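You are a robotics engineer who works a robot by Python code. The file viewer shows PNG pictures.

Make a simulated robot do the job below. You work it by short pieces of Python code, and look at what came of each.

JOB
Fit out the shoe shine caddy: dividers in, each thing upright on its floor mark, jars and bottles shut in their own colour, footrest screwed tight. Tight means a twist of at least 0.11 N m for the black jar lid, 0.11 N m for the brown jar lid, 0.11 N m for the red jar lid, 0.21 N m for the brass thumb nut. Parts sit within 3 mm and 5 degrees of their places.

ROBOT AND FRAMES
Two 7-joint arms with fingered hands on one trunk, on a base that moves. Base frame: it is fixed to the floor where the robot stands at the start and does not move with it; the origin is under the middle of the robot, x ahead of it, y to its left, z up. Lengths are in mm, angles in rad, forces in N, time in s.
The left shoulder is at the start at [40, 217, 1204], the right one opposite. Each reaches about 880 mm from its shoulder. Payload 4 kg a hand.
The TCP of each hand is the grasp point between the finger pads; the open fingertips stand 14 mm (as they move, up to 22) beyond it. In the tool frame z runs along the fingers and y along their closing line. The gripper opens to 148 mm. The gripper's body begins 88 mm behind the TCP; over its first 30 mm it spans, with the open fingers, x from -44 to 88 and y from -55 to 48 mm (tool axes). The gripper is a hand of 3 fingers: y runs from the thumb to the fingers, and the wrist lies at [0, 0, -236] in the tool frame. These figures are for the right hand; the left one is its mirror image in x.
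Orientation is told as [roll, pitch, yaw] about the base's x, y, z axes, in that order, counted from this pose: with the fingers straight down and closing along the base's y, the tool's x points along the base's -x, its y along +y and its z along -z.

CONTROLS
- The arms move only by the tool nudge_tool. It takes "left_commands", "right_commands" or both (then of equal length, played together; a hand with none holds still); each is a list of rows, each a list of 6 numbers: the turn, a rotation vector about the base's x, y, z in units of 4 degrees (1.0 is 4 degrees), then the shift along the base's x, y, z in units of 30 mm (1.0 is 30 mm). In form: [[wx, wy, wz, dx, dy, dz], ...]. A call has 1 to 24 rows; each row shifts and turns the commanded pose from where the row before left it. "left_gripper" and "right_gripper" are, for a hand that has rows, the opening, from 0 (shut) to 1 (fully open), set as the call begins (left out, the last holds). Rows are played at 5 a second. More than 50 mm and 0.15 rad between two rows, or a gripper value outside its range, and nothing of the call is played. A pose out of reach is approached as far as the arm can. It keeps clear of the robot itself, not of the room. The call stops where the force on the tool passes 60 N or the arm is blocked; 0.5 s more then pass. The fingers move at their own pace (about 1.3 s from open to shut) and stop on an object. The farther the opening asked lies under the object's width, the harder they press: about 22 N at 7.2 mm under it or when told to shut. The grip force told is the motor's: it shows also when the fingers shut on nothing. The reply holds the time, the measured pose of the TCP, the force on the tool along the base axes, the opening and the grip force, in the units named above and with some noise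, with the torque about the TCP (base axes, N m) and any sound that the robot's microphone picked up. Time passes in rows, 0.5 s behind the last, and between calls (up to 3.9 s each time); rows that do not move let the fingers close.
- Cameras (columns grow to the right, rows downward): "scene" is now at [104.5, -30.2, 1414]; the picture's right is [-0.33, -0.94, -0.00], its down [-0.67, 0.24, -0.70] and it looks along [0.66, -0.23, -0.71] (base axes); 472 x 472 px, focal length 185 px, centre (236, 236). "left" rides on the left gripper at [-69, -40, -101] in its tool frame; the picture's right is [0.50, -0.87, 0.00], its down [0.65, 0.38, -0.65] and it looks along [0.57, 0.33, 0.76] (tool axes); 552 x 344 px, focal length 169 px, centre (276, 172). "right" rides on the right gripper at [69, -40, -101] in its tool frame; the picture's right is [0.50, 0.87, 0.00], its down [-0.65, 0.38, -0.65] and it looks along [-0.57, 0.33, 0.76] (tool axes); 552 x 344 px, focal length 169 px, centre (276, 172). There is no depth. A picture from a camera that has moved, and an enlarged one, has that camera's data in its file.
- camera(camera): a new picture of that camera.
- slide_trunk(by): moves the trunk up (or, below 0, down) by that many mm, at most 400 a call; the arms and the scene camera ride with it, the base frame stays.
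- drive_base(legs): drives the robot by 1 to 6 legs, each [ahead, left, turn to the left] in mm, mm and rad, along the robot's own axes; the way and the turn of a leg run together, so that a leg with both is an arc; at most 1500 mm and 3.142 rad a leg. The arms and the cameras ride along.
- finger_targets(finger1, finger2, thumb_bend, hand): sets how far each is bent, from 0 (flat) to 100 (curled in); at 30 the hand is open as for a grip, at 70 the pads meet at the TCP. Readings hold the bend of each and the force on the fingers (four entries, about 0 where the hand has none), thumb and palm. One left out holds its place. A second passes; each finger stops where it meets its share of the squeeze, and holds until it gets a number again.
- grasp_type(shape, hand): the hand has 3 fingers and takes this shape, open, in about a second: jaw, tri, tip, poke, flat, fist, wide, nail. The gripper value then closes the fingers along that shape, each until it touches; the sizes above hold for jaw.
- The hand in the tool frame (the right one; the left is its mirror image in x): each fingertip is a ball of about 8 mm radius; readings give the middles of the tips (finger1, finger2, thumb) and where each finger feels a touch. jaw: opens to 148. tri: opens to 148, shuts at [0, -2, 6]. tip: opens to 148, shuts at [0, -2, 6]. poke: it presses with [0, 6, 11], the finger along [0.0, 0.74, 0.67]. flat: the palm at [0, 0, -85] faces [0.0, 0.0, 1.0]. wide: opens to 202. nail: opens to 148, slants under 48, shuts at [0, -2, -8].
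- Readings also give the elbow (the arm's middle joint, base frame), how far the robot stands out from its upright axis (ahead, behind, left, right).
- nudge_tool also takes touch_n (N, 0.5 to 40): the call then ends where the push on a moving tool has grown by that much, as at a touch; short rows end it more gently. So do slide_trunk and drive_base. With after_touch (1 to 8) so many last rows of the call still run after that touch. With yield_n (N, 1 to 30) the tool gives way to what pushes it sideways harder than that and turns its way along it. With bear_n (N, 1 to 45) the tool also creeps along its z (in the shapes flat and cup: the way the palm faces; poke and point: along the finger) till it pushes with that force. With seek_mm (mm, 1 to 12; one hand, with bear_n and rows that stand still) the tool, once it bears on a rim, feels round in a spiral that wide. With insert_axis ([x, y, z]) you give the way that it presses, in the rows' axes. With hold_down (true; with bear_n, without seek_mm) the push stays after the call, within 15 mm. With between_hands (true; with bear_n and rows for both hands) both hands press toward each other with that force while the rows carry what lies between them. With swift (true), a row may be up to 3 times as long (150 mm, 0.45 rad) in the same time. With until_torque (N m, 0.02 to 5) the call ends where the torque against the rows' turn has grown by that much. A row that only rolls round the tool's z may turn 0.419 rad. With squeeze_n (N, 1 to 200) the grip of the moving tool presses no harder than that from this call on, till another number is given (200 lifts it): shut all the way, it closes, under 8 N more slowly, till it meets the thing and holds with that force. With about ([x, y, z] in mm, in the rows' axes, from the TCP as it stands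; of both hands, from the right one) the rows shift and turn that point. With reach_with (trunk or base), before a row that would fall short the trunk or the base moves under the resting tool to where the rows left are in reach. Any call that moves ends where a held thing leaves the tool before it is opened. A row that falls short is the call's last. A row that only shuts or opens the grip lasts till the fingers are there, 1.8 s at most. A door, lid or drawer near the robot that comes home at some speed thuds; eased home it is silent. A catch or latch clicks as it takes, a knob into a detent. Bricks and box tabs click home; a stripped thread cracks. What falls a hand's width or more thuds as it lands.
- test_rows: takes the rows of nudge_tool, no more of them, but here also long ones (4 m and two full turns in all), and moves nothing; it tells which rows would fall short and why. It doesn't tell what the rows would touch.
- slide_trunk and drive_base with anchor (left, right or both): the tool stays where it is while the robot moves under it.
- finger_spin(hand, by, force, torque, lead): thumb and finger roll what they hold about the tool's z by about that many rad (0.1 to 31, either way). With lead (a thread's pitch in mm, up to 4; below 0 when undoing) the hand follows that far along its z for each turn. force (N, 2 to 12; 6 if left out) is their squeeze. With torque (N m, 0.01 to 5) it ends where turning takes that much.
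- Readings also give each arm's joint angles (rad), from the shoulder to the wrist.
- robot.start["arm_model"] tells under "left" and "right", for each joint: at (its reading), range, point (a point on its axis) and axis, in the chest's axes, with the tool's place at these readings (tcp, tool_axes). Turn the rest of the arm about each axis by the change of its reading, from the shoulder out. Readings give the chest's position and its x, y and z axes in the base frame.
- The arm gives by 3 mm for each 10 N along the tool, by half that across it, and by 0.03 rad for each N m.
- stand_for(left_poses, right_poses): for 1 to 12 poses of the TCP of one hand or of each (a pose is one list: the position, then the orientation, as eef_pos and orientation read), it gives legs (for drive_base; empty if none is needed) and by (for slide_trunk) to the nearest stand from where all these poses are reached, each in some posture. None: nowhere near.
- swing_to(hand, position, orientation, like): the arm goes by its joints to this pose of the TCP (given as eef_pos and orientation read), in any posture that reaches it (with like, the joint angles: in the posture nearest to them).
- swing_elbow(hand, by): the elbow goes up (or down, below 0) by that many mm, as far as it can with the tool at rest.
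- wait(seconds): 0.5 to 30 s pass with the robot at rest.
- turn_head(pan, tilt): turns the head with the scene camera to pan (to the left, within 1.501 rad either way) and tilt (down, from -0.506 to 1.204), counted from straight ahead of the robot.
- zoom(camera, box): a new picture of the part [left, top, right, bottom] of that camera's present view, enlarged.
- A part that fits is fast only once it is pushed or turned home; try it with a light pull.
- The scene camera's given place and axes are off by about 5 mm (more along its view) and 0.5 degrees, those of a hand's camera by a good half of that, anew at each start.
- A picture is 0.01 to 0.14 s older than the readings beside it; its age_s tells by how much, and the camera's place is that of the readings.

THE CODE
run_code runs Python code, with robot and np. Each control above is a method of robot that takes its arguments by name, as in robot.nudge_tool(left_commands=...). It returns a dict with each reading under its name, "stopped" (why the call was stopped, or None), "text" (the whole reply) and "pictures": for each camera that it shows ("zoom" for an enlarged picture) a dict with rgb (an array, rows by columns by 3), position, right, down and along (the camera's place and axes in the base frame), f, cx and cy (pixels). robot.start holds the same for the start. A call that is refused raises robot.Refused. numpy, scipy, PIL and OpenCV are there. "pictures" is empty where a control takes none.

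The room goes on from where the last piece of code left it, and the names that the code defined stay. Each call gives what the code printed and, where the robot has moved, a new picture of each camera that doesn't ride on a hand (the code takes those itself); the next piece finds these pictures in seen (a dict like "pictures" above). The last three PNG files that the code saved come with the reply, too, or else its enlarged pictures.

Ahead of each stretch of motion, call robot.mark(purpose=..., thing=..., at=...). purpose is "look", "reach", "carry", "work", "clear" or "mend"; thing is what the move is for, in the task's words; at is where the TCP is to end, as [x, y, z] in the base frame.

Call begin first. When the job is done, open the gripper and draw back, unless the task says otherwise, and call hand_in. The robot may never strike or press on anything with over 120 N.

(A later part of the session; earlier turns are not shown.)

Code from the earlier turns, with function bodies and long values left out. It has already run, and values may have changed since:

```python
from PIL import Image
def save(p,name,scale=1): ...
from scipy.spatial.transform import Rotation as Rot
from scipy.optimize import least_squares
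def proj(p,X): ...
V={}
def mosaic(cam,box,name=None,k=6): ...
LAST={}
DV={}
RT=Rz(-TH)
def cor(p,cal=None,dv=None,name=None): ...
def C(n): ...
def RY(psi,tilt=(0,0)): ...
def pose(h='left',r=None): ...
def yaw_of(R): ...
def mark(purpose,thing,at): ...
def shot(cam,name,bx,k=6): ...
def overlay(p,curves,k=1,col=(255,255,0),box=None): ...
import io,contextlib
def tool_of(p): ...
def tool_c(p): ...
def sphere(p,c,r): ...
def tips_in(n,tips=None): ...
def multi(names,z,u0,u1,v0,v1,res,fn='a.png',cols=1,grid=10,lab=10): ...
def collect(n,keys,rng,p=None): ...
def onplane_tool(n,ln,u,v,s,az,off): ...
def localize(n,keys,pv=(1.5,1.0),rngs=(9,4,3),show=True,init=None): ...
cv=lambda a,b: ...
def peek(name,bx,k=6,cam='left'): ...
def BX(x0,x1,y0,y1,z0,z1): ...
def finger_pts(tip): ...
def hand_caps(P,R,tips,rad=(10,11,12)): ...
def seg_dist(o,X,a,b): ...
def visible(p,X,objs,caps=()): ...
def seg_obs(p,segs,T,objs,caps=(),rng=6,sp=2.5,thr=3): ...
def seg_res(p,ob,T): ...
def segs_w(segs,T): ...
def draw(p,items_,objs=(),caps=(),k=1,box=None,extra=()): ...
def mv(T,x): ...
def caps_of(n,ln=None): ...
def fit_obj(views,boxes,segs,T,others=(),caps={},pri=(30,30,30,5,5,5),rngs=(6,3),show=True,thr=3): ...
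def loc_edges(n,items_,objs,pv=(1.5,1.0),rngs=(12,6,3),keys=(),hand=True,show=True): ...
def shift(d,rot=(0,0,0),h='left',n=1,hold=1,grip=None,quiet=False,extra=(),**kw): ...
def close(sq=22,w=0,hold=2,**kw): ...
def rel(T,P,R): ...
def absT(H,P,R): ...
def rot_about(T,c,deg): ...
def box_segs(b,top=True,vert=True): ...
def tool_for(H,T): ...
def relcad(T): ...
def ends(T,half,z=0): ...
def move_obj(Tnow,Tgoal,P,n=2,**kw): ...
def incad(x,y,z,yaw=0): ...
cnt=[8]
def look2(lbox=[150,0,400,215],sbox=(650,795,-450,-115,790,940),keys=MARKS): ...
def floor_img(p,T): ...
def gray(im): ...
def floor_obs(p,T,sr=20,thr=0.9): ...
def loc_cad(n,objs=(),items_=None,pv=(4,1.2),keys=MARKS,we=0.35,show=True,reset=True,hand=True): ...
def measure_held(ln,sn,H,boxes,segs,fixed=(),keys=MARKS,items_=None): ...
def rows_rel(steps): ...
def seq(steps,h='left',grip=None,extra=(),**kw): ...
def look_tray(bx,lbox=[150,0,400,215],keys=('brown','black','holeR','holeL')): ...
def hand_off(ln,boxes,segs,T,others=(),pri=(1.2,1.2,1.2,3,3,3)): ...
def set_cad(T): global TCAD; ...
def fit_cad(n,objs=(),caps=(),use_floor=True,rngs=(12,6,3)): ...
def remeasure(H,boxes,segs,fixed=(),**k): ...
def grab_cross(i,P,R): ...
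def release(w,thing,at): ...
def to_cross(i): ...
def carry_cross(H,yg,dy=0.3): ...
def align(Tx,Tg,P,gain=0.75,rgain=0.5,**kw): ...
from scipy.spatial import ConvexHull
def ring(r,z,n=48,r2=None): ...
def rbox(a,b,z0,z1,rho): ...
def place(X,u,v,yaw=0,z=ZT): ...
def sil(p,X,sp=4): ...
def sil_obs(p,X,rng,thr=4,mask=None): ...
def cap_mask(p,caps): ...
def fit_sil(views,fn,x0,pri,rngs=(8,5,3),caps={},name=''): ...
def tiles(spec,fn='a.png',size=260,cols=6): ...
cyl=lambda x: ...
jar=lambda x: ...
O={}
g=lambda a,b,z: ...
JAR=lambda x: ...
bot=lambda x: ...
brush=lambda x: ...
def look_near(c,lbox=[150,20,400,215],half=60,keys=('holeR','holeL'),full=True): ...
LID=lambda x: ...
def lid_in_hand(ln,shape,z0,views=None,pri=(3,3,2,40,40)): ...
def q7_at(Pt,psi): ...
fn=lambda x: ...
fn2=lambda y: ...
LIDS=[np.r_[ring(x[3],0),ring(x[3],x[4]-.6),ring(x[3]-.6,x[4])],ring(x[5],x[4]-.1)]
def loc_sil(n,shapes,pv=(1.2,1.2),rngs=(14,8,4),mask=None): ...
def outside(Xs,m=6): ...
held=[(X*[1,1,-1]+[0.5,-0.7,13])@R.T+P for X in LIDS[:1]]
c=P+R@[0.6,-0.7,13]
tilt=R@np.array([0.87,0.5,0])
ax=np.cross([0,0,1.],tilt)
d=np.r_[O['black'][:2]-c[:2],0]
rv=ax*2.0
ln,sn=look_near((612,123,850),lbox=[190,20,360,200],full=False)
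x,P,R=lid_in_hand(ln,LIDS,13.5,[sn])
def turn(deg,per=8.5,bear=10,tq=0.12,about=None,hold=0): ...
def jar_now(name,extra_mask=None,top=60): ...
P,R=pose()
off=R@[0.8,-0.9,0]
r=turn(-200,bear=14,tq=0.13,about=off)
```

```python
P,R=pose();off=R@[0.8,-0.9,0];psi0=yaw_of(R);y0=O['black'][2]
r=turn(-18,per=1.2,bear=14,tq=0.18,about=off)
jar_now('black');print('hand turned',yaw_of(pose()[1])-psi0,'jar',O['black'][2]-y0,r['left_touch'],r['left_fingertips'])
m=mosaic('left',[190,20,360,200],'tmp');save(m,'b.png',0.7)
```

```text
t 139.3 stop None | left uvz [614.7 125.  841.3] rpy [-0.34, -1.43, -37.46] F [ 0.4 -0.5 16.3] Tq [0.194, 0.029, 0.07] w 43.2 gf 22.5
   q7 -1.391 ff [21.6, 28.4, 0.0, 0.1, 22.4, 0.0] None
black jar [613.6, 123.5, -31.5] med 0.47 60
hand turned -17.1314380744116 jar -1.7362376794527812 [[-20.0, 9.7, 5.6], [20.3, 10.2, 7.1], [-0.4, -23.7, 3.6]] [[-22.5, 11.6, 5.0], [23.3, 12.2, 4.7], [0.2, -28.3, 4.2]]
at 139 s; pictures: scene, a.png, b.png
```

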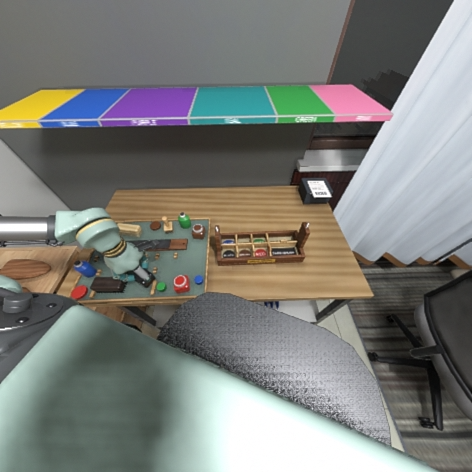

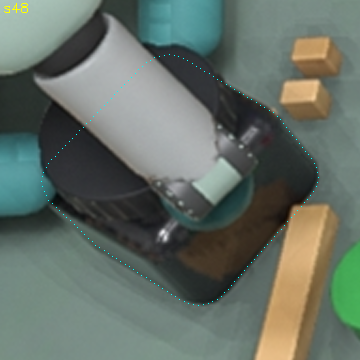

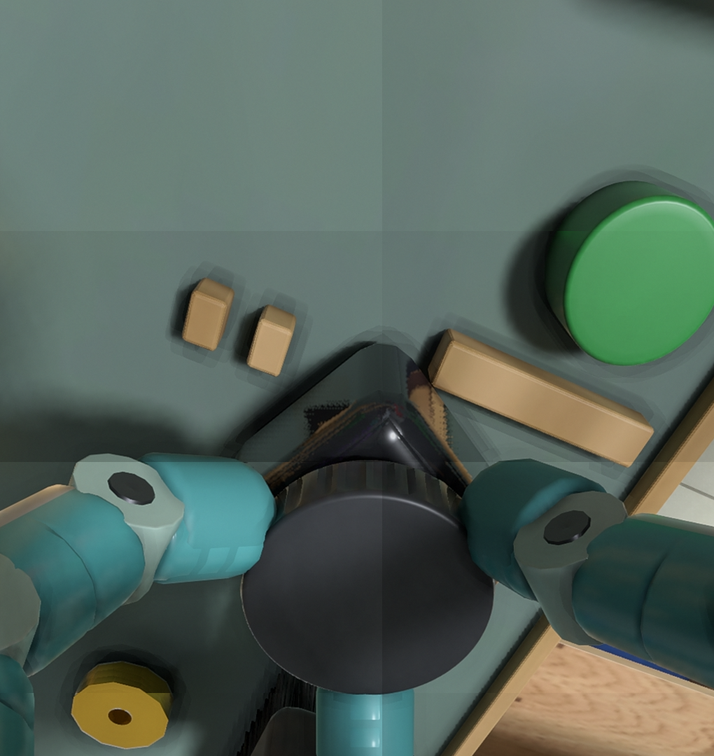

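```python
ln,sn=look_near((612,123,850),lbox=[190,20,360,200],full=False)
P,R=tool_c(C(ln));held=[(X*[1,1,-1]+[0.5,-0.7,13])@R.T+P for X in LIDS[:1]]
P,R=loc_sil(ln,cyl(O['greencap'])+cyl(O['nut1'])[:0],pv=(0.5,1.2))
x,P,R=lid_in_hand(ln,LIDS,12,[sn]);print(P,P+R@x[:3])
cp=caps_of(ln)
y=fit_sil([sn,ln],lambda y:[X+y for X in LIDS],[613.6,123.5,829.5],[2,2,3],caps={sn:cp,ln:cp},name='lid level')
shot('right','tmp',(570,660,80,170,785,870));p=cor(V['tmp']);Image.fromarray(overlay(p,[X+y for X in LIDS[1:]],3)).save('b.png')
```

```text
l49 loc [-0.  -0.  -0.  -0.2 -1.6  0.5] med 0.39 133 tool [613.9 125.  840.7]
in hand [0.7, -1.5, 11.1, 17.7, -27.8] med 0.44 366
[613.9 125.  840.7] [612.6 124.  829.6]
lid level [612.6, 123.8, 829.8] med 0.67 356
at 139 s; pictures: a.png, b.png
```

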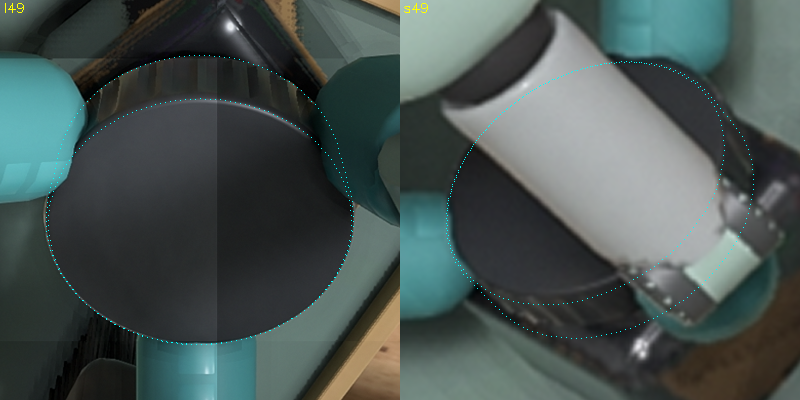

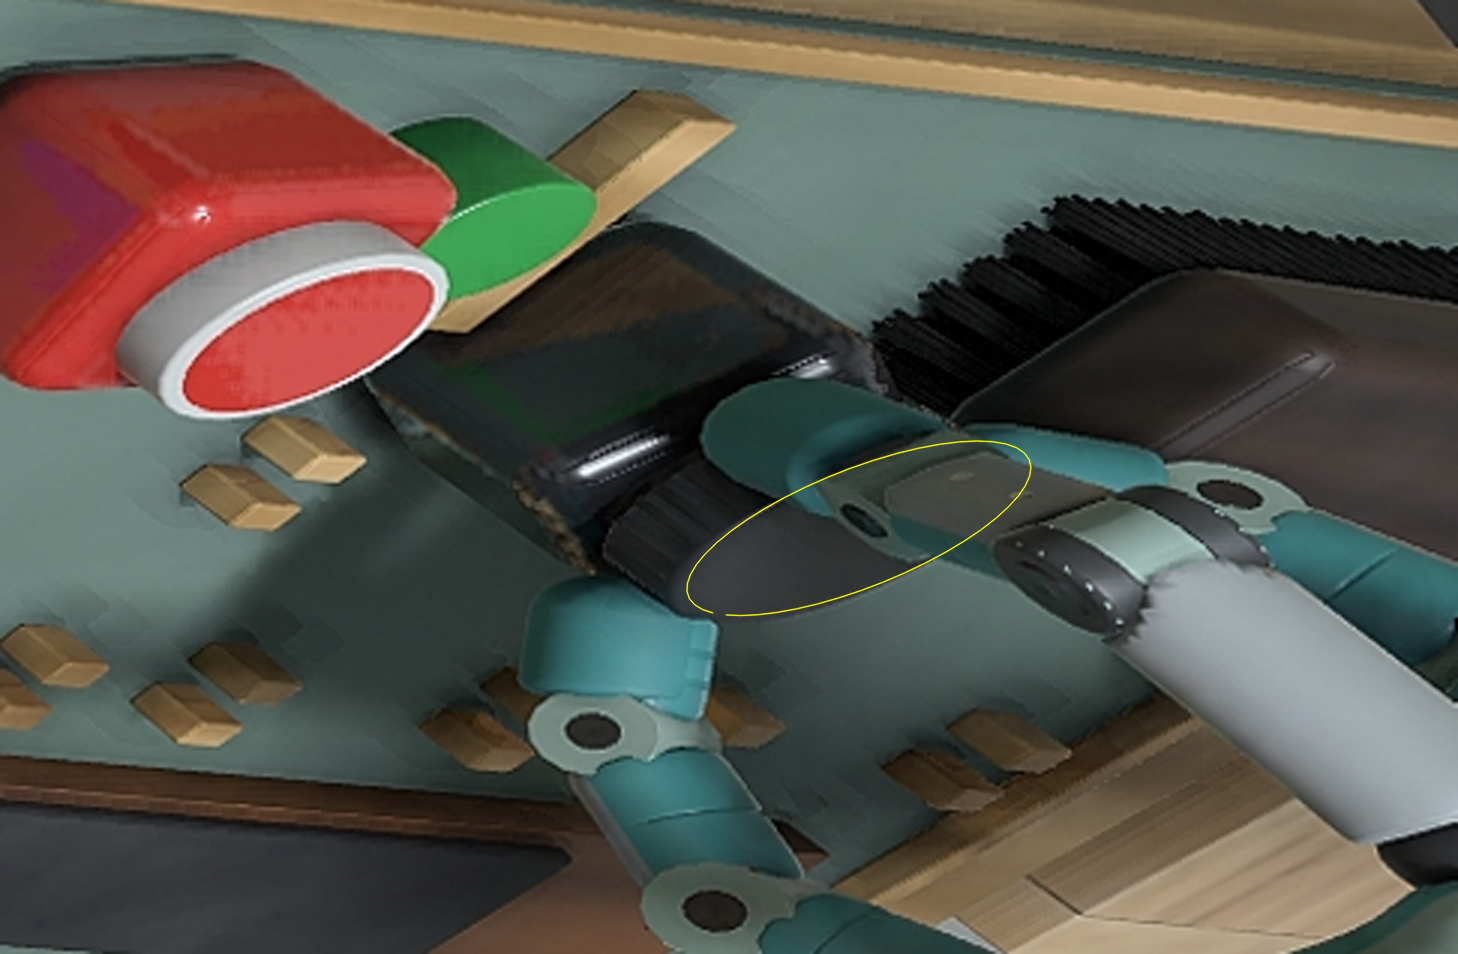

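```python
def level_rv(): R=pose()[1];return np.degrees(Rot.from_matrix(RY(yaw_of(R))@R.T).as_rotvec())
mark('mend','black jar lid',(613,123.7,845))
r=shift((0,0,1.5),hold=0,grip=52)
P,R=pose();r=shift(np.array([612.9,123.8,845.0])-P,level_rv(),hold=0)
r=close(22,hold=1);print(r['left_touch'])
ln,sn=look_near((612,123,850),lbox=[190,20,360,200],full=False);x,P,R=lid_in_hand(ln,LIDS,15,[sn]);print(P,P+R@x[:3])
```

```text
t 140.2 stop None | left uvz [614.8 125.9 842. ] rpy [-0.57, -1.38, -37.58] F [-0.8 -0.4  6.9] Tq [0.138, 0.059, 0.01] w 49.3 gf 0.0
t 141.1 stop None | left uvz [614.3 123.7 842.5] rpy [0.17, -0.11, -37.69] F [-0.3 -0.5  4.1] Tq [0.118, 0.029, 0.0] w 48.5 gf 0.1
t 142.6 stop None | left uvz [613.7 124.9 843. ] rpy [0.17, 0.0, -37.63] F [-0.8  0.5  2.7] Tq [0.185, 0.025, 0.05] w 40.2 gf 13.6
    left_fingertips [[-24.8, 12.2, 5.5], [26.1, 14.1, 6.0], [0.7, -27.0, 6.4]]
    left_finger forces [11.8, 13.3, 0.0, 0.1, 10.0, 0.1]
    left_bend [59.0, 58.0, 59.0]
[[-20.8, 12.3, 10.3], [24.0, 17.0, 15.0], [0.6, -21.7, 5.6]]
in hand [0.6, -0.0, 10.1, -4.0, 2.9] med 0.48 381
[611.7 125.  841.1] [611.3 125.3 831. ]
at 143 s; pictures: scene, a.png
```

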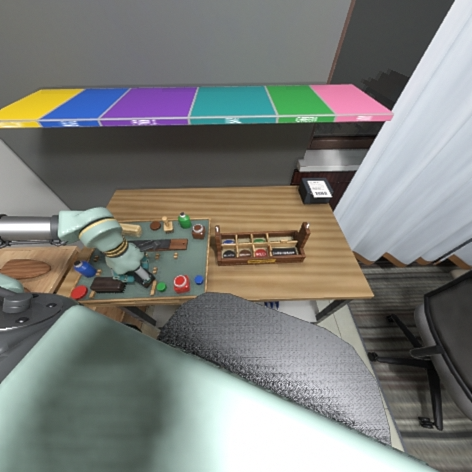

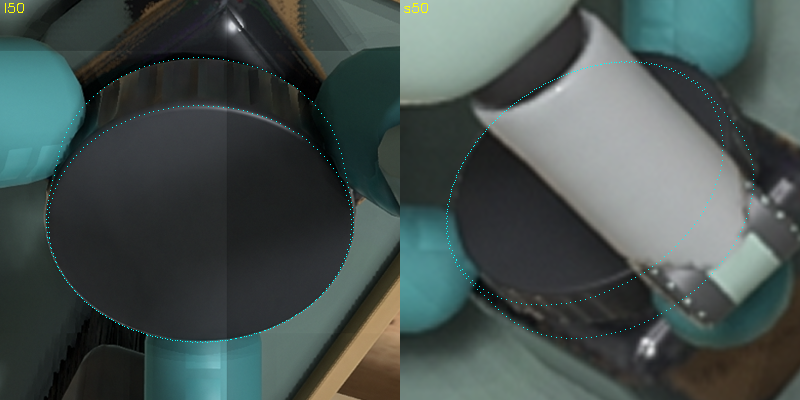

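```python
r=shift((-0.3,-0.5,4.8),hold=0,grip=52,extra=('left_touch',))
ln,sn=look_near((612,123,850),lbox=[190,20,360,200],full=False);x,P,R=lid_in_hand(ln,LIDS,14.5,[],pri=(3,3,3,3,3));print(P,P+R@x[:3])
```

```text
t 143.6 stop None | left uvz [613.1 122.1 844.7] rpy [-0.06, -0.11, -37.63] F [ 0.  -0.5  1.5] Tq [-0.024, -0.021, 0.01] w 49.9 gf 0.2
    left_touch None
in hand [0.3, 0.9, 14.2, 9.5, -4.6] med 0.46 441
[612.1 123.2 845.8] [612.5 124.  831.6]
at 144 s; pictures: scene, a.png
```

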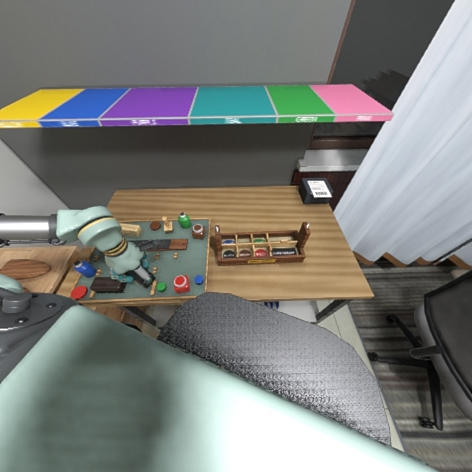

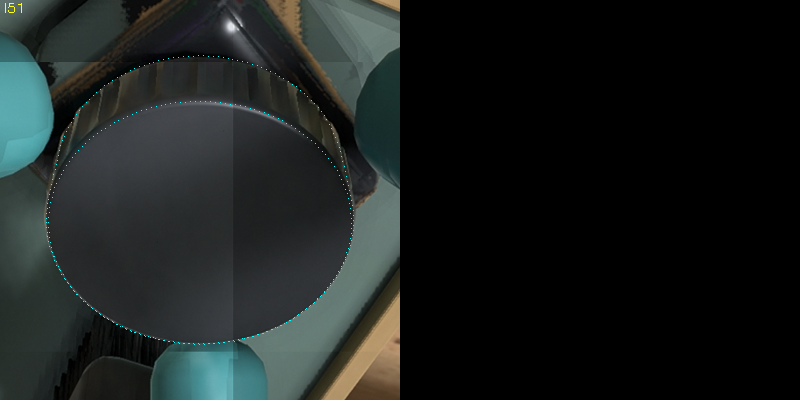

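```python
r=shift((0.3,0.6,0.8),hold=2,grip=0,squeeze_n=22,extra=('left_touch','left_finger forces'))
mark('work','black jar lid',(612.7,123.8,845))
psi0=yaw_of(pose()[1]);y0=O['black'][2]
r=turn(-72,per=3,bear=8,tq=0.16)
jar_now('black');print('hand turned',yaw_of(pose()[1])-psi0,'jar',O['black'][2]-y0,r['left_touch'],r['left_fingertips'])
```

```text
t 144.9 stop None | left uvz [612.2 124.3 846.5] rpy [-0.06, -0.11, -37.63] F [-0.2  1.  -0.1] Tq [0.025, -0.033, 0.04] w 40.6 gf 21.4
    left_touch [[-19.7, 11.4, 5.6], [18.3, 11.4, 4.1], [-0.8, -21.8, 3.9]]
    left_finger forces [20.9, 19.1, 0.0, 0.0, 20.4, 0.1]
t 150.3 stop None | left uvz [614.4 123.8 841.8] rpy [0.0, -0.23, -109.43] F [2.4 1.9 6.9] Tq [-0.043, -0.051, 0.05] w 41.9 gf 22.2
   q7 -2.653 ff [21.9, 22.3, 0.0, 0.0, 22.2, 0.0] None
black jar [614.6, 123.4, -37.4] med 0.89 58
hand turned -71.79161172989217 jar -5.923087132069014 [[-19.9, 10.5, 5.0], [19.0, 10.8, 3.7], [-0.1, -22.6, 4.6]] [[-23.7, 12.9, 5.2], [23.0, 13.4, 5.1], [-0.4, -26.2, 4.6]]
at 150 s; pictures: scene, a.png
```

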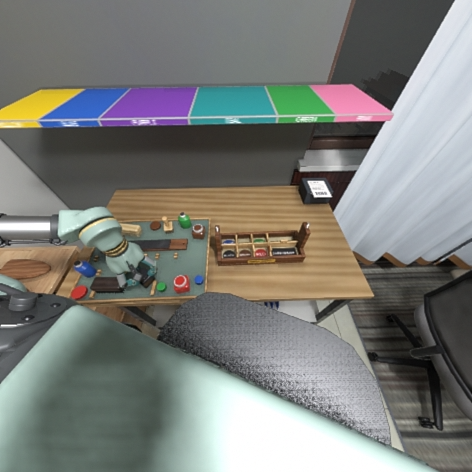

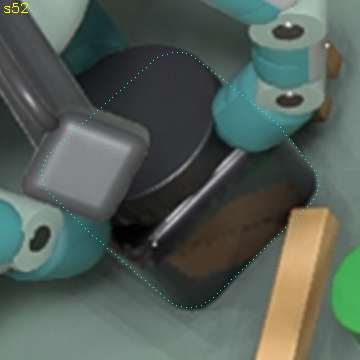

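```python
ln,sn=look_near((612,123,850),lbox=[190,20,360,200],full=False);x,P,R=lid_in_hand(ln,LIDS,13,[],pri=(3,3,3,3,3));print(P,P+R@x[:3])
cp=caps_of(ln)
y=fit_sil([sn],lambda y:[X+y for X in LIDS],[613.6,123.5,829.5],[1,1,3],caps={sn:cp},name='lid level, scene')
O['black']=fit_sil([sn,ln],lambda x:JAR(x)[:1],[614.6,123.4,-40],[3,3,20],rngs=(12,6,3),caps={sn:cp,ln:cp},name='jar')
shot('right','tmp',(570,660,80,170,785,870));p=cor(V['tmp'])
a=overlay(p,[X+y for X in LIDS[1:]],1.8);b=overlay(C(ln),[],a.shape[0]/V[ln]['rgb'].shape[0]);h=min(len(a),len(b));Image.fromarray(np.hstack([a[:h],b[:h]])).save('a.png')
```

```text
in hand [0.5, 0.1, 11.5, 7.6, -11.0] med 0.4 317
[613.7 124.4 841. ] [613.9 124.7 829.5]
lid level, scene [613.5, 123.4, 831.0] med 0.47 68
jar [613.4, 124.1, -34.6] med 0.55 182
at 150 s; pictures: a.png
```

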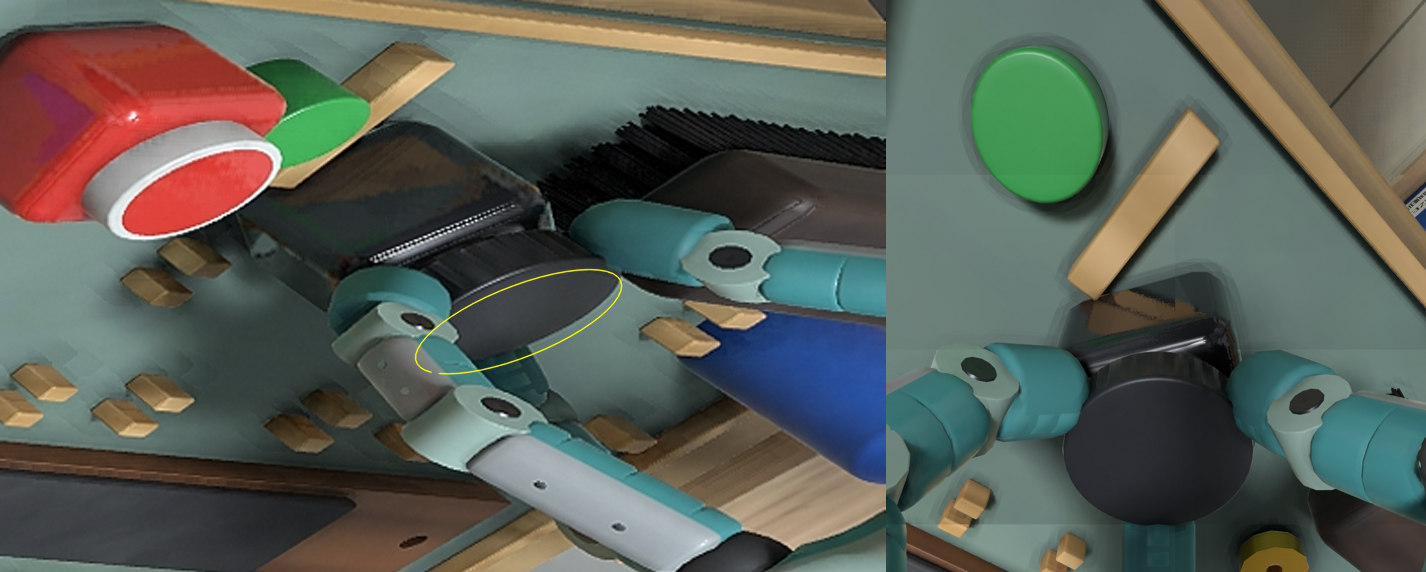

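```python
def lid_top_right(name,guess,keys=None):
    cnt[0]+=1;n='r%d'%cnt[0];shot('right',n,(guess[0]-75,guess[0]+75,guess[1]-150,guess[1]+60,785,870));DV[n]=np.zeros(6)
    return n
mark('work','black jar lid',(613.4,124,846))
r=shift((0,0,2.5),hold=0,grip=54)
P,R=pose();r=seq([(-0.3,0.1,3.5)]+[(0,0,0,0,0,20)]*6,extra=('left_touch',))
ln,sn=look_near((612,123,850),lbox=[190,20,360,200],full=False);x,P,R=lid_in_hand(ln,LIDS,16,[],pri=(3,3,3,3,3));print(P,P+R@x[:3])
cp=caps_of(ln);O['black']=fit_sil([sn],lambda x:JAR(x)[:1],O['black'],[3,3,20],rngs=(8,6,3),caps={sn:cp},name='jar')
y=fit_sil([sn],lambda y:[X+y for X in LIDS],[*O['black'][:2],829.5],[.3,.3,3],caps={sn:cp},name='lid level, scene');tiles([(ln,[(X*[1,1,-1]+x[:3])@R.T+P for X in LIDS]),(sn,[X+y for X in LIDS]+JAR(O['black'])[:1])],size=450,cols=2)
```

```text
t 151.1 stop None | left uvz [612.4 122.9 841.4] rpy [0.0, -0.23, -109.54] F [ 0.   0.8 -0.5] Tq [-0.009, -0.004, 0.01] w 50.2 gf 0.0
t 153.2 stop None | left uvz [612.  122.  843.3] rpy [-0.23, 0.11, 10.27] F [ 0.1  0.9 -0.5] Tq [-0.001, -0.022, 0.0] w 52.4 gf 0.1
    left_touch None
in hand [-0.7, 0.8, 13.6, 0.5, 7.0] med 0.45 445
[612.3 123.8 844. ] [612.9 124.7 830.4]
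jar [613.9, 123.7, -34.6] med 0.66 59
lid level, scene [613.5, 123.8, 830.6] med 0.4 103
at 153 s; pictures: scene, a.png
```

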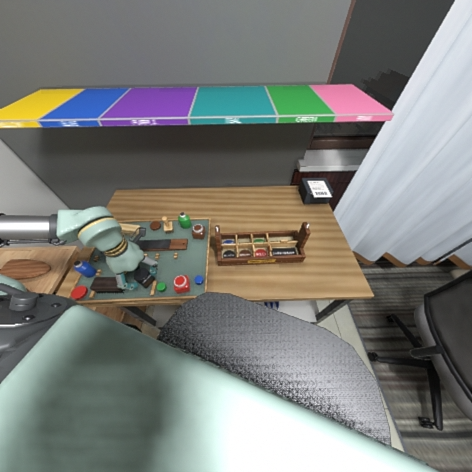

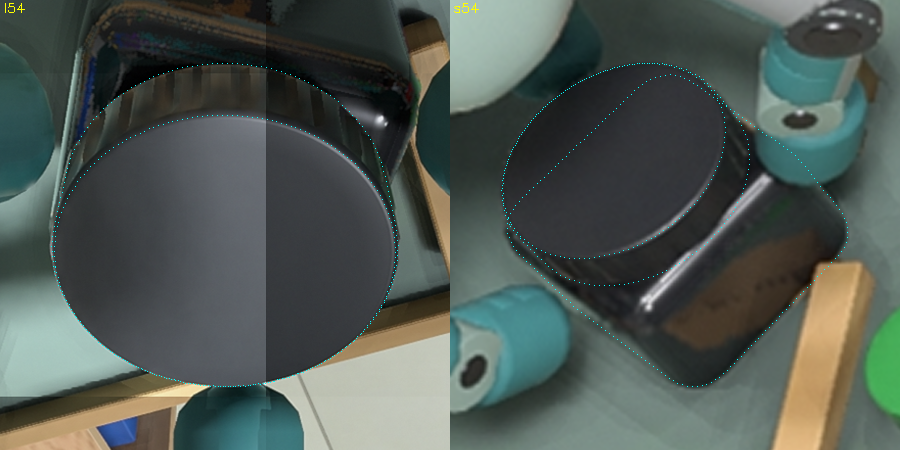

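```python
r=shift((0.8,0.7,2.8),hold=0)
r=close(22,hold=1);print(r['left_touch'])
def inhand_z(z0=15):
    cnt[0]+=1;ln='l%d'%cnt[0];m=mosaic('left',[230,95,322,175],ln);m['state']=dict(LAST);x,P,R=lid_in_hand(ln,LIDS,z0,[],pri=(3,3,3,10,10));return x
x=inhand_z(16)
r=seq([(0,0,-1),(0,0,-1),(0,0,-1),(0,0,0),(0,0,0),(0,0,0)],extra=('left_mean force','left_touch'))
x=inhand_z(x[2])
```

```text
t 153.7 stop None | left uvz [612.7 123.7 846.8] rpy [-0.23, 0.11, 10.15] F [ 0.4 -0.5 -0.2] Tq [0.001, 0.022, 0.02] w 52.4 gf 0.0
t 155.1 stop None | left uvz [612.8 123.6 847. ] rpy [-0.23, 0.0, 10.15] F [0.  0.2 0.2] Tq [-0.051, -0.033, 0.01] w 38.8 gf 21.9
    left_fingertips [[-22.4, 14.6, 5.0], [22.6, 13.3, 4.7], [-0.8, -26.5, 6.2]]
    left_finger forces [19.9, 18.8, 0.0, 0.1, 20.6, 0.0]
    left_bend [60.0, 60.0, 60.0]
[[-20.3, 11.9, 6.3], [18.9, 11.6, 4.7], [0.1, -22.7, 6.1]]
in hand [0.1, 0.7, 16.3, 9.6, 7.5] med 0.38 236
t 157.1 stop None | left uvz [612.5 124.1 846.1] rpy [-0.52, 0.06, 10.21] F [-1.1 -0.8  6.4] Tq [-0.053, -0.055, 0.0] w 38.8 gf 22.0
    left_mean force [-0.33, 0.47, 5.92]
    left_touch [[-20.3, 11.9, 4.7], [19.5, 10.7, 5.2], [-0.2, -21.7, 5.9]]
in hand [0.1, 0.8, 15.6, 8.0, 5.6] med 0.43 229
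at 157 s; pictures: scene, a.png
```

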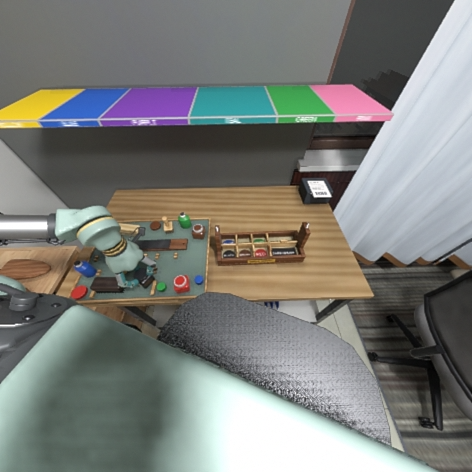

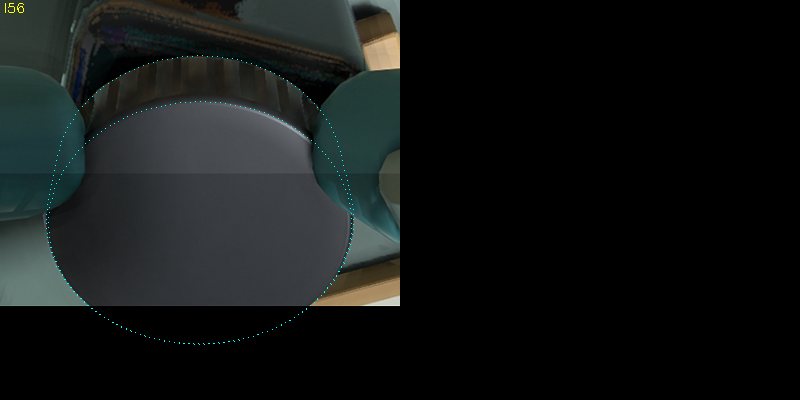

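```python
def twist(deg,per=3,dz=0.01,tq=0.16,hold=2,about=None):
    n=int(np.ceil(abs(deg)/per));kw=dict(until_torque=tq) if tq else {}
    if about is not None: kw['about']=[float(a) for a in RT.T@about]
    psi0=yaw_of(pose()[1]);r=seq([(0,0,-dz*abs(deg)/n,0,0,deg/n)]*n+[(0,0,0)]*hold,**kw)
    print('   turned',round((yaw_of(pose()[1])-psi0+180)%360-180,1),'q7',r['left_joint angles'][6],'ff',r['left_finger forces'],r.get('left_mean force'),r.get('left_touch'));return r
r=twist(-54)
x=inhand_z(x[2]);jar_now('black')
```

```text
t 161.2 stop None | left uvz [612.2 125.  845.1] rpy [-0.4, -0.06, -43.19] F [-0.8  1.7  6.7] Tq [-0.06, 0.039, 0.03] w 39.2 gf 22.1
   turned -53.4 q7 -1.503 ff [19.1, 22.1, 0.1, 0.0, 24.1, 0.1] [0.55, 1.47, 5.39] [[-18.7, 11.8, 5.0], [19.9, 10.5, 4.7], [-0.5, -22.4, 5.7]]
in hand [0.6, 0.6, 15.9, 24.3, -9.8] med 0.49 231
black jar [614.2, 124.4, -37.5] med 0.4 65
at 161 s; pictures: scene, a.png
```

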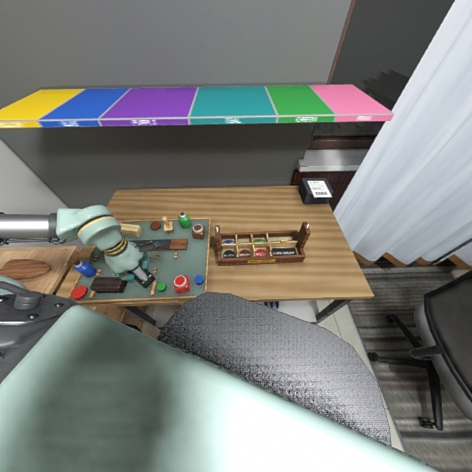

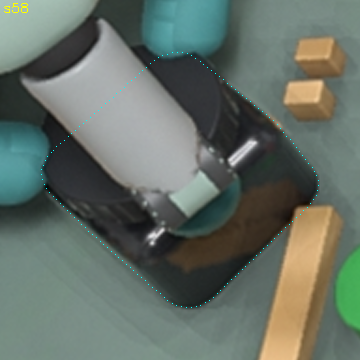

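```python
r=twist(-80,per=4.5)
x=inhand_z(x[2]);jar_now('black')
```

```text
t 165.5 stop None | left uvz [613.2 124.3 845.1] rpy [-0.23, -0.11, -123.41] F [0.1 2.4 2.8] Tq [0.108, 0.079, 0.02] w 39.4 gf 21.7
   turned -80.2 q7 -2.901 ff [17.2, 21.8, 0.0, 0.0, 26.3, 0.0] [1.78, 2.68, 3.16] [[-19.2, 10.5, 5.0], [21.3, 9.6, 4.3], [-0.1, -22.2, 5.7]]
in hand [0.6, 0.3, 16.1, 21.9, -22.8] med 0.41 227
black jar [614.4, 124.3, -37.5] med 0.42 46
at 165 s; pictures: scene, a.png
```

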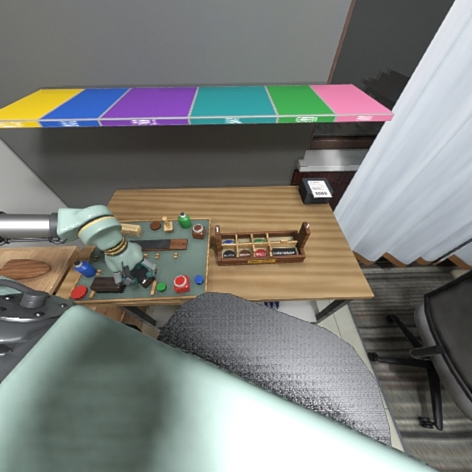

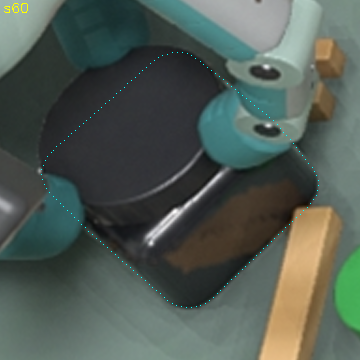

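```python
r=shift((0,0,1.2),hold=0,grip=54)
r=seq([(0,0,0,0,0,22.5)]*11,extra=('left_touch',))
ln,sn=look_near((612,123,850),lbox=[190,20,360,200],full=False);x,P,R=lid_in_hand(ln,LIDS,16,[],pri=(3,3,3,3,3));print(P,P+R@x[:3])
cp=caps_of(ln);O['black']=fit_sil([sn],lambda x:JAR(x)[:1],O['black'],[3,3,20],rngs=(8,6,3),caps={sn:cp},name='jar')
y=fit_sil([sn],lambda y:[X+y for X in LIDS],[*O['black'][:2],829.5],[.3,.3,3],caps={sn:cp},name='lid level, scene');tiles([(ln,[(X*[1,1,-1]+x[:3])@R.T+P for X in LIDS]),(sn,[X+y for X in LIDS]+JAR(O['black'])[:1])],size=450,cols=2)
shot('right','tmp',(580,650,90,160,800,860));save(V['tmp'],'b.png',2.5)
```

```text
t 166.3 stop None | left uvz [612.5 124.5 844.3] rpy [-0.11, -0.29, -123.63] F [ 0.1 -0.3 -0.1] Tq [0.018, 0.008, -0.04] w 48.1 gf 0.1
t 169.3 stop None | left uvz [612.9 124.7 844.4] rpy [-0.11, -0.23, 124.11] F [0.  0.  0.2] Tq [0.004, -0.009, 0.01] w 54.0 gf 0.2
    left_touch None
in hand [0.9, -0.6, 15.8, 1.1, 4.3] med 0.6 408
[612.3 123.4 846. ] [613.2 123.  830.1]
jar [614.1, 124.2, -37.5] med 0.58 63
lid level, scene [613.6, 124.2, 829.9] med 0.4 112
at 169 s; pictures: scene, a.png, b.png
```

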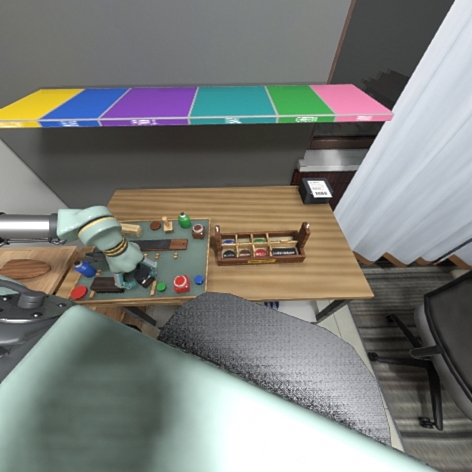

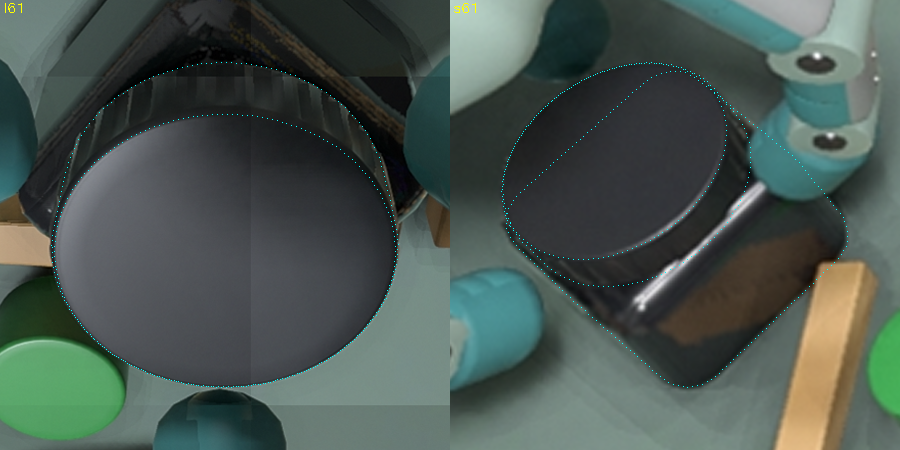

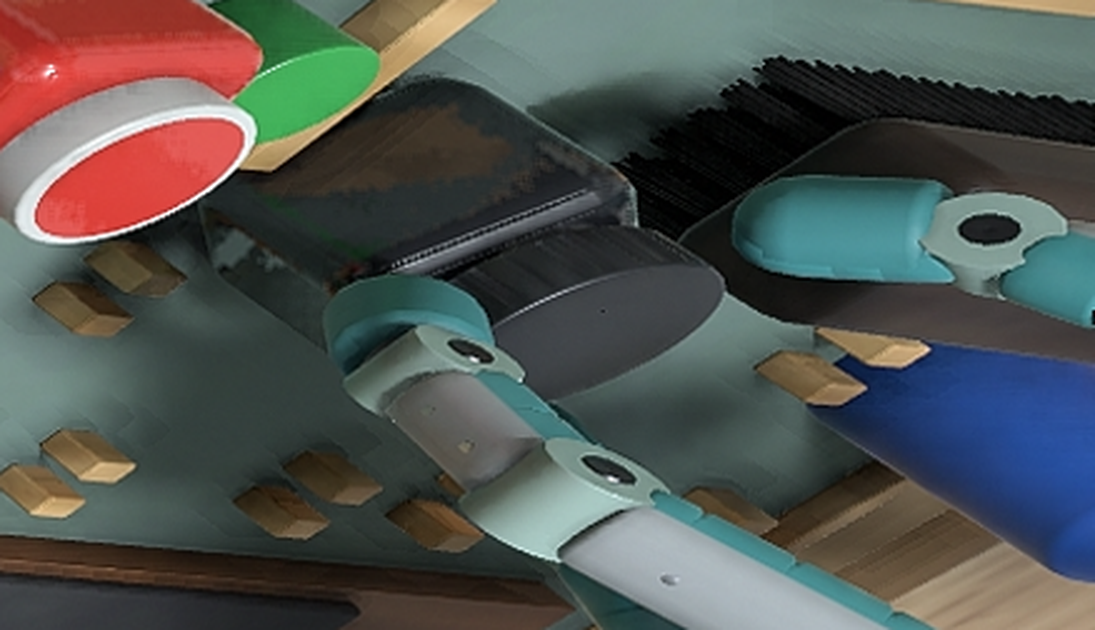

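```python
r=shift((0.7,-0.3,0.2),hold=2,grip=0,squeeze_n=22)
r=seq([(0,0,-1.3)]*3,extra=('left_touch',))
r=twist(-120,per=5.5,dz=0.007)
x=inhand_z(15.5);jar_now('black')
```

```text
t 170.5 stop None | left uvz [614.4 124.3 845.9] rpy [-0.06, -0.29, 123.94] F [-0.4  1.4  0.3] Tq [0.005, 0.013, -0.01] w 41.4 gf 21.9
t 171.3 stop None | left uvz [613.4 124.2 845. ] rpy [-0.23, -0.11, 124.06] F [0.7 1.4 5.6] Tq [-0.026, 0.011, -0.02] w 41.3 gf 22.7
    left_touch [[-21.1, 11.0, 4.9], [19.0, 11.7, 5.3], [0.3, -22.2, 5.2]]
t 175.9 stop stopped in row 19 (left hand): the torque grew by the amount asked; the commanded pose is now the measured one | left uvz [615.  124.2 844.2] rpy [-0.29, 0.0, 24.93] F [2.1 1.1 2. ] Tq [0.049, -0.012, 0.1] w 41.0 gf 21.9
   turned -99.1 q7 -0.298 ff [22.0, 18.7, 0.0, 0.0, 19.4, 0.0] None [[-21.2, 10.4, 5.7], [18.3, 13.2, 5.6], [0.0, -20.6, 5.0]]
in hand [-0.4, 1.2, 15.2, -3.1, 23.1] med 0.45 230
black jar [615.9, 126.1, -44.8] med 0.3 55
at 176 s; pictures: scene, a.png
```

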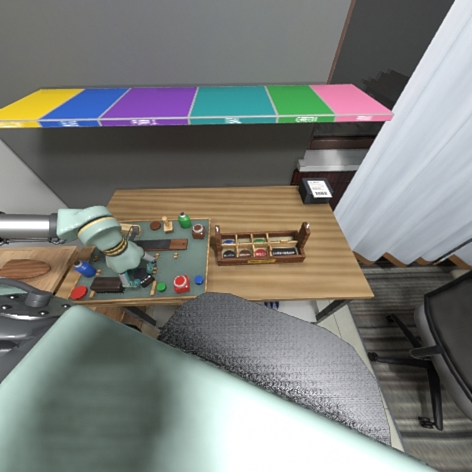

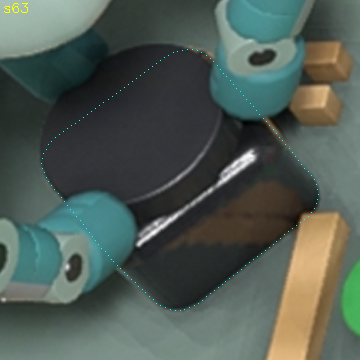

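```python
y0=O['black'][2]
r=seq([(0,0,-1.3)]*2)
r=twist(-6,per=1,dz=0,tq=0.13,hold=2)
x=inhand_z(15);jar_now('black');print(O['black'][2]-y0)
```

```text
t 176.6 stop None | left uvz [615.5 123.2 843.5] rpy [-0.34, -0.23, 25.11] F [3.7 1.6 5.8] Tq [0.009, 0.004, 0.03] w 41.1 gf 21.9
t 178.6 stop None | left uvz [615.8 123.  843.4] rpy [-0.06, -0.46, 19.15] F [2.9 0.5 5.5] Tq [0.016, 0.039, 0.07] w 40.8 gf 21.8
   turned -6.0 q7 -0.396 ff [23.3, 21.0, 0.0, 0.0, 19.2, 0.1] [3.35, -0.18, 5.81] [[-20.6, 13.5, 4.6], [18.7, 11.1, 5.4], [-1.2, -22.0, 5.1]]
in hand [-0.3, 1.5, 15.0, -2.7, 5.6] med 0.44 232
black jar [616.2, 125.8, -46.2] med 0.28 56
-1.4464444103586374
at 179 s; pictures: scene, a.png
```

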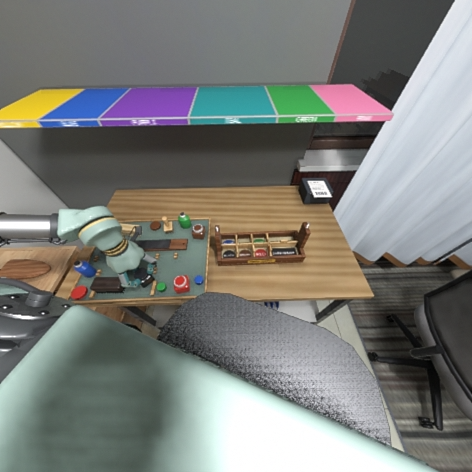

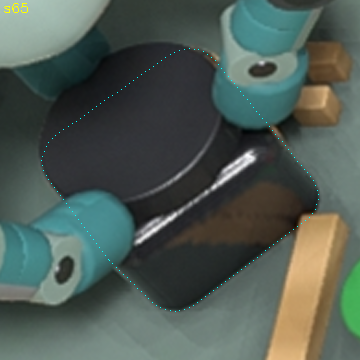

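```python
y0=O['black'][2]
r=twist(-20,per=2.5,dz=0.03,tq=0.14,hold=1)
x=inhand_z(15);jar_now('black');print(O['black'][2]-y0)
```

```text
t 180.9 stop stopped in row 6 (left hand): the torque grew by the amount asked; the commanded pose is now the measured one | left uvz [615.4 123.  843.7] rpy [-0.29, -0.06, 6.83] F [-1.1 -1.1  2.2] Tq [0.012, 0.049, 0.02] w 40.5 gf 21.8
   turned -12.3 q7 -0.618 ff [22.3, 18.4, 0.0, 0.0, 19.1, 0.1] None [[-22.2, 9.7, 4.9], [16.8, 15.3, 4.6], [-0.1, -21.3, 5.3]]
in hand [-0.8, 1.7, 15.3, 2.1, 0.2] med 0.47 236
black jar [617.2, 128.0, -61.2] med 0.88 50
-14.959626248851244
at 181 s; pictures: scene, a.png
```

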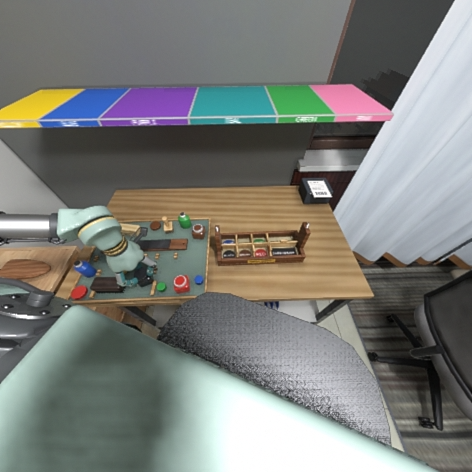

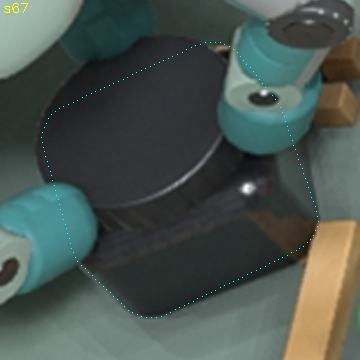

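```python
def jar_in_hand(name,guess=None,half=60):
    c=O[name];ln,sn=look_near((c[0],c[1],850),lbox=[190,20,360,200],full=False);cp=caps_of(ln)
    x,P,R=lid_in_hand(ln,LIDS,15,[],pri=(3,3,3,10,10));lc=P+R@x[:3];held=[(X*[1,1,-1]+x[:3])@R.T+P for X in LIDS[:1]]
    best=None
    for y0 in (np.arange(-12,13,6)+(c[2] if guess is None else guess)):
        with contextlib.redirect_stdout(io.StringIO()) as f:
            y=fit_sil([sn],lambda x:JAR(x)[:1],[c[0],c[1],y0],[2,2,20],rngs=(6,4,3),caps={sn:cp})
        p=C(sn);q,n=sil_obs(p,JAR(y)[0],2,mask=lambda c_:cap_mask(p,cp)(c_)&outside(held,2)(p,c_));sc=(np.abs((n@proj(p,JAR(y)[0]).T).max(1)-np.sum(n*q,1))<0.8).sum()
        if best is None or sc>best[0]: best=(sc,y)
    O[name]=best[1];print('jar',best,'lid',lc,'psi',yaw_of(R));tiles([(ln,JAR(O[name])[:1]),(sn,JAR(O[name])[:1])],size=450,cols=2);return x,P,R
x,P,R=jar_in_hand('black')
```

```text
in hand [-0.8, 1.6, 15.3, -2.0, -1.3] med 0.45 305
jar (np.int64(32), array([616.5, 125.6, -69.4])) lid [615.7 125.8 830.1] psi 6.757933723855368
at 181 s; pictures: a.png
```

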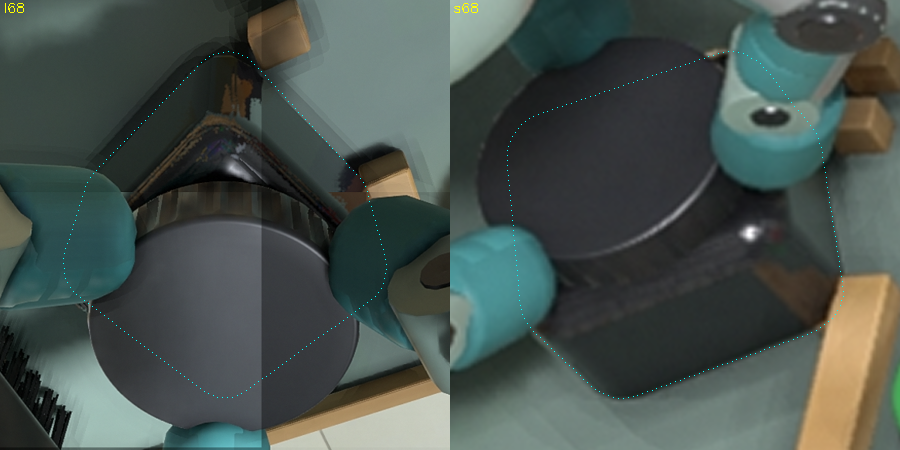

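```python
r=seq([(0,0,1.5),(0,7,0),(0,0,-2),(0,0,-2),(0,0,-2),(0,0,-1.5),(0,0,0),(0,0,0)],extra=('left_mean force','left_touch'))
x=inhand_z(15)
```

```text
t 182.7 stop None | left uvz [618.7 129.7 841.9] rpy [-0.46, -0.46, 6.71] F [ 2.5 -1.4 10.3] Tq [0.058, 0.068, -0.01] w 41.3 gf 21.8
    left_mean force [1.0, -3.11, 10.78]
    left_touch [[-19.5, 11.0, 3.7], [19.4, 12.3, 4.3], [0.0, -20.6, 5.3]]
in hand [0.2, 0.9, 13.7, 4.8, -0.4] med 0.46 233
at 183 s; pictures: scene, a.png
```

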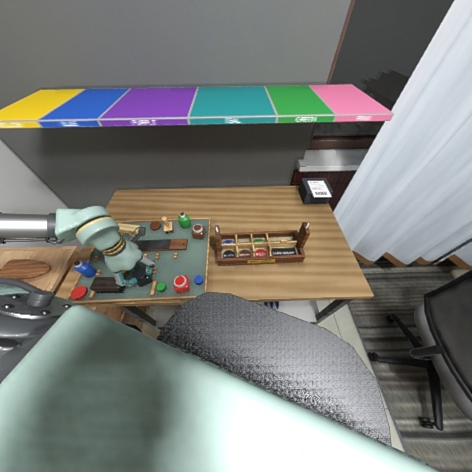

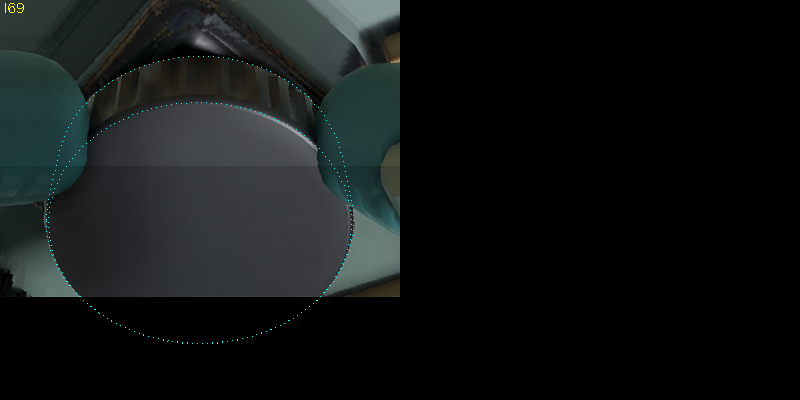

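```python
O['black'][:2]=[618.3,131.3];x,P,R=jar_in_hand('black');y0=O['black'][2]
r=twist(-15,per=1.5,dz=0.06,tq=0.17,hold=0)
x,P,R=jar_in_hand('black',O['black'][2]-5);print(O['black'][2]-y0)
```

```text
in hand [0.2, 0.9, 13.8, 2.1, 0.9] med 0.41 323
jar (np.int64(38), array([618.9, 130.5, -64.9])) lid [617.8 131.4 827.6] psi 6.69269875499166
t 186.0 stop None | left uvz [616.2 131.1 842.3] rpy [0.11, -0.06, -8.07] F [-2.8 -1.8 12.4] Tq [0.162, 0.232, 0.09] w 42.1 gf 22.7
   turned -14.8 q7 -0.888 ff [22.8, 29.4, 0.0, 0.1, 20.5, 0.0] None [[-18.6, 11.0, 3.3], [20.7, 11.3, 5.7], [0.3, -21.0, 4.5]]
in hand [-0.7, 0.3, 11.3, 1.7, -8.0] med 0.65 268
jar (np.int64(37), array([615.7, 131.3, -78.3])) lid [616.6 131.2 829.7] psi -8.111297113691371
-13.422380710257869
at 186 s; pictures: scene, a.png
```

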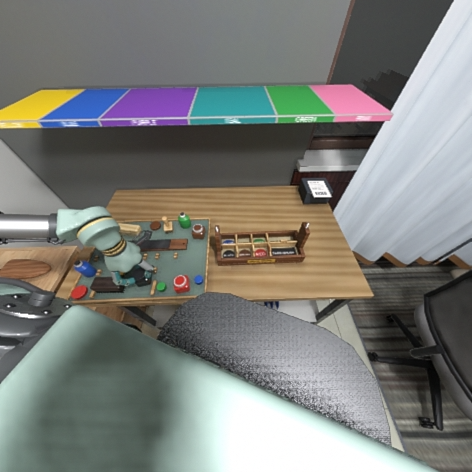

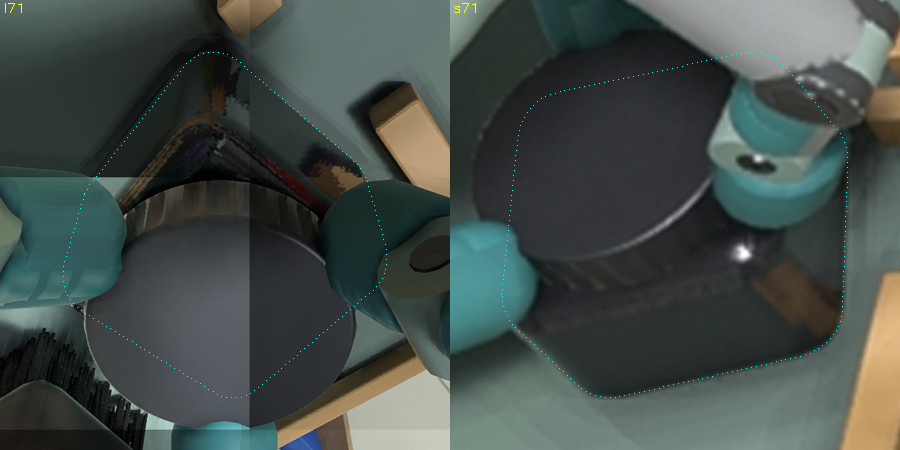

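```python
mark('reach','black jar',(616,131.3,845.7))
r=seq([(0,0,3.5),(0,0,4.8,0,0,4.0)],grip=52,extra=('left_touch',))
x,P,R=jar_in_hand('black')
```

```text
t 187.4 stop None | left uvz [615.4 132.  846.3] rpy [-0.4, -0.17, -4.52] F [-0.1 -0.5 -0.4] Tq [-0.001, -0.022, 0.0] w 50.2 gf 0.1
    left_touch None
in hand [-0.1, 0.4, 15.7, -17.9, -36.2] med 1.27 394
jar (np.int64(36), array([617.3, 132.4, -77.3])) lid [616.5 131.  829.6] psi -4.491931088086706
at 187 s; pictures: scene, a.png
```

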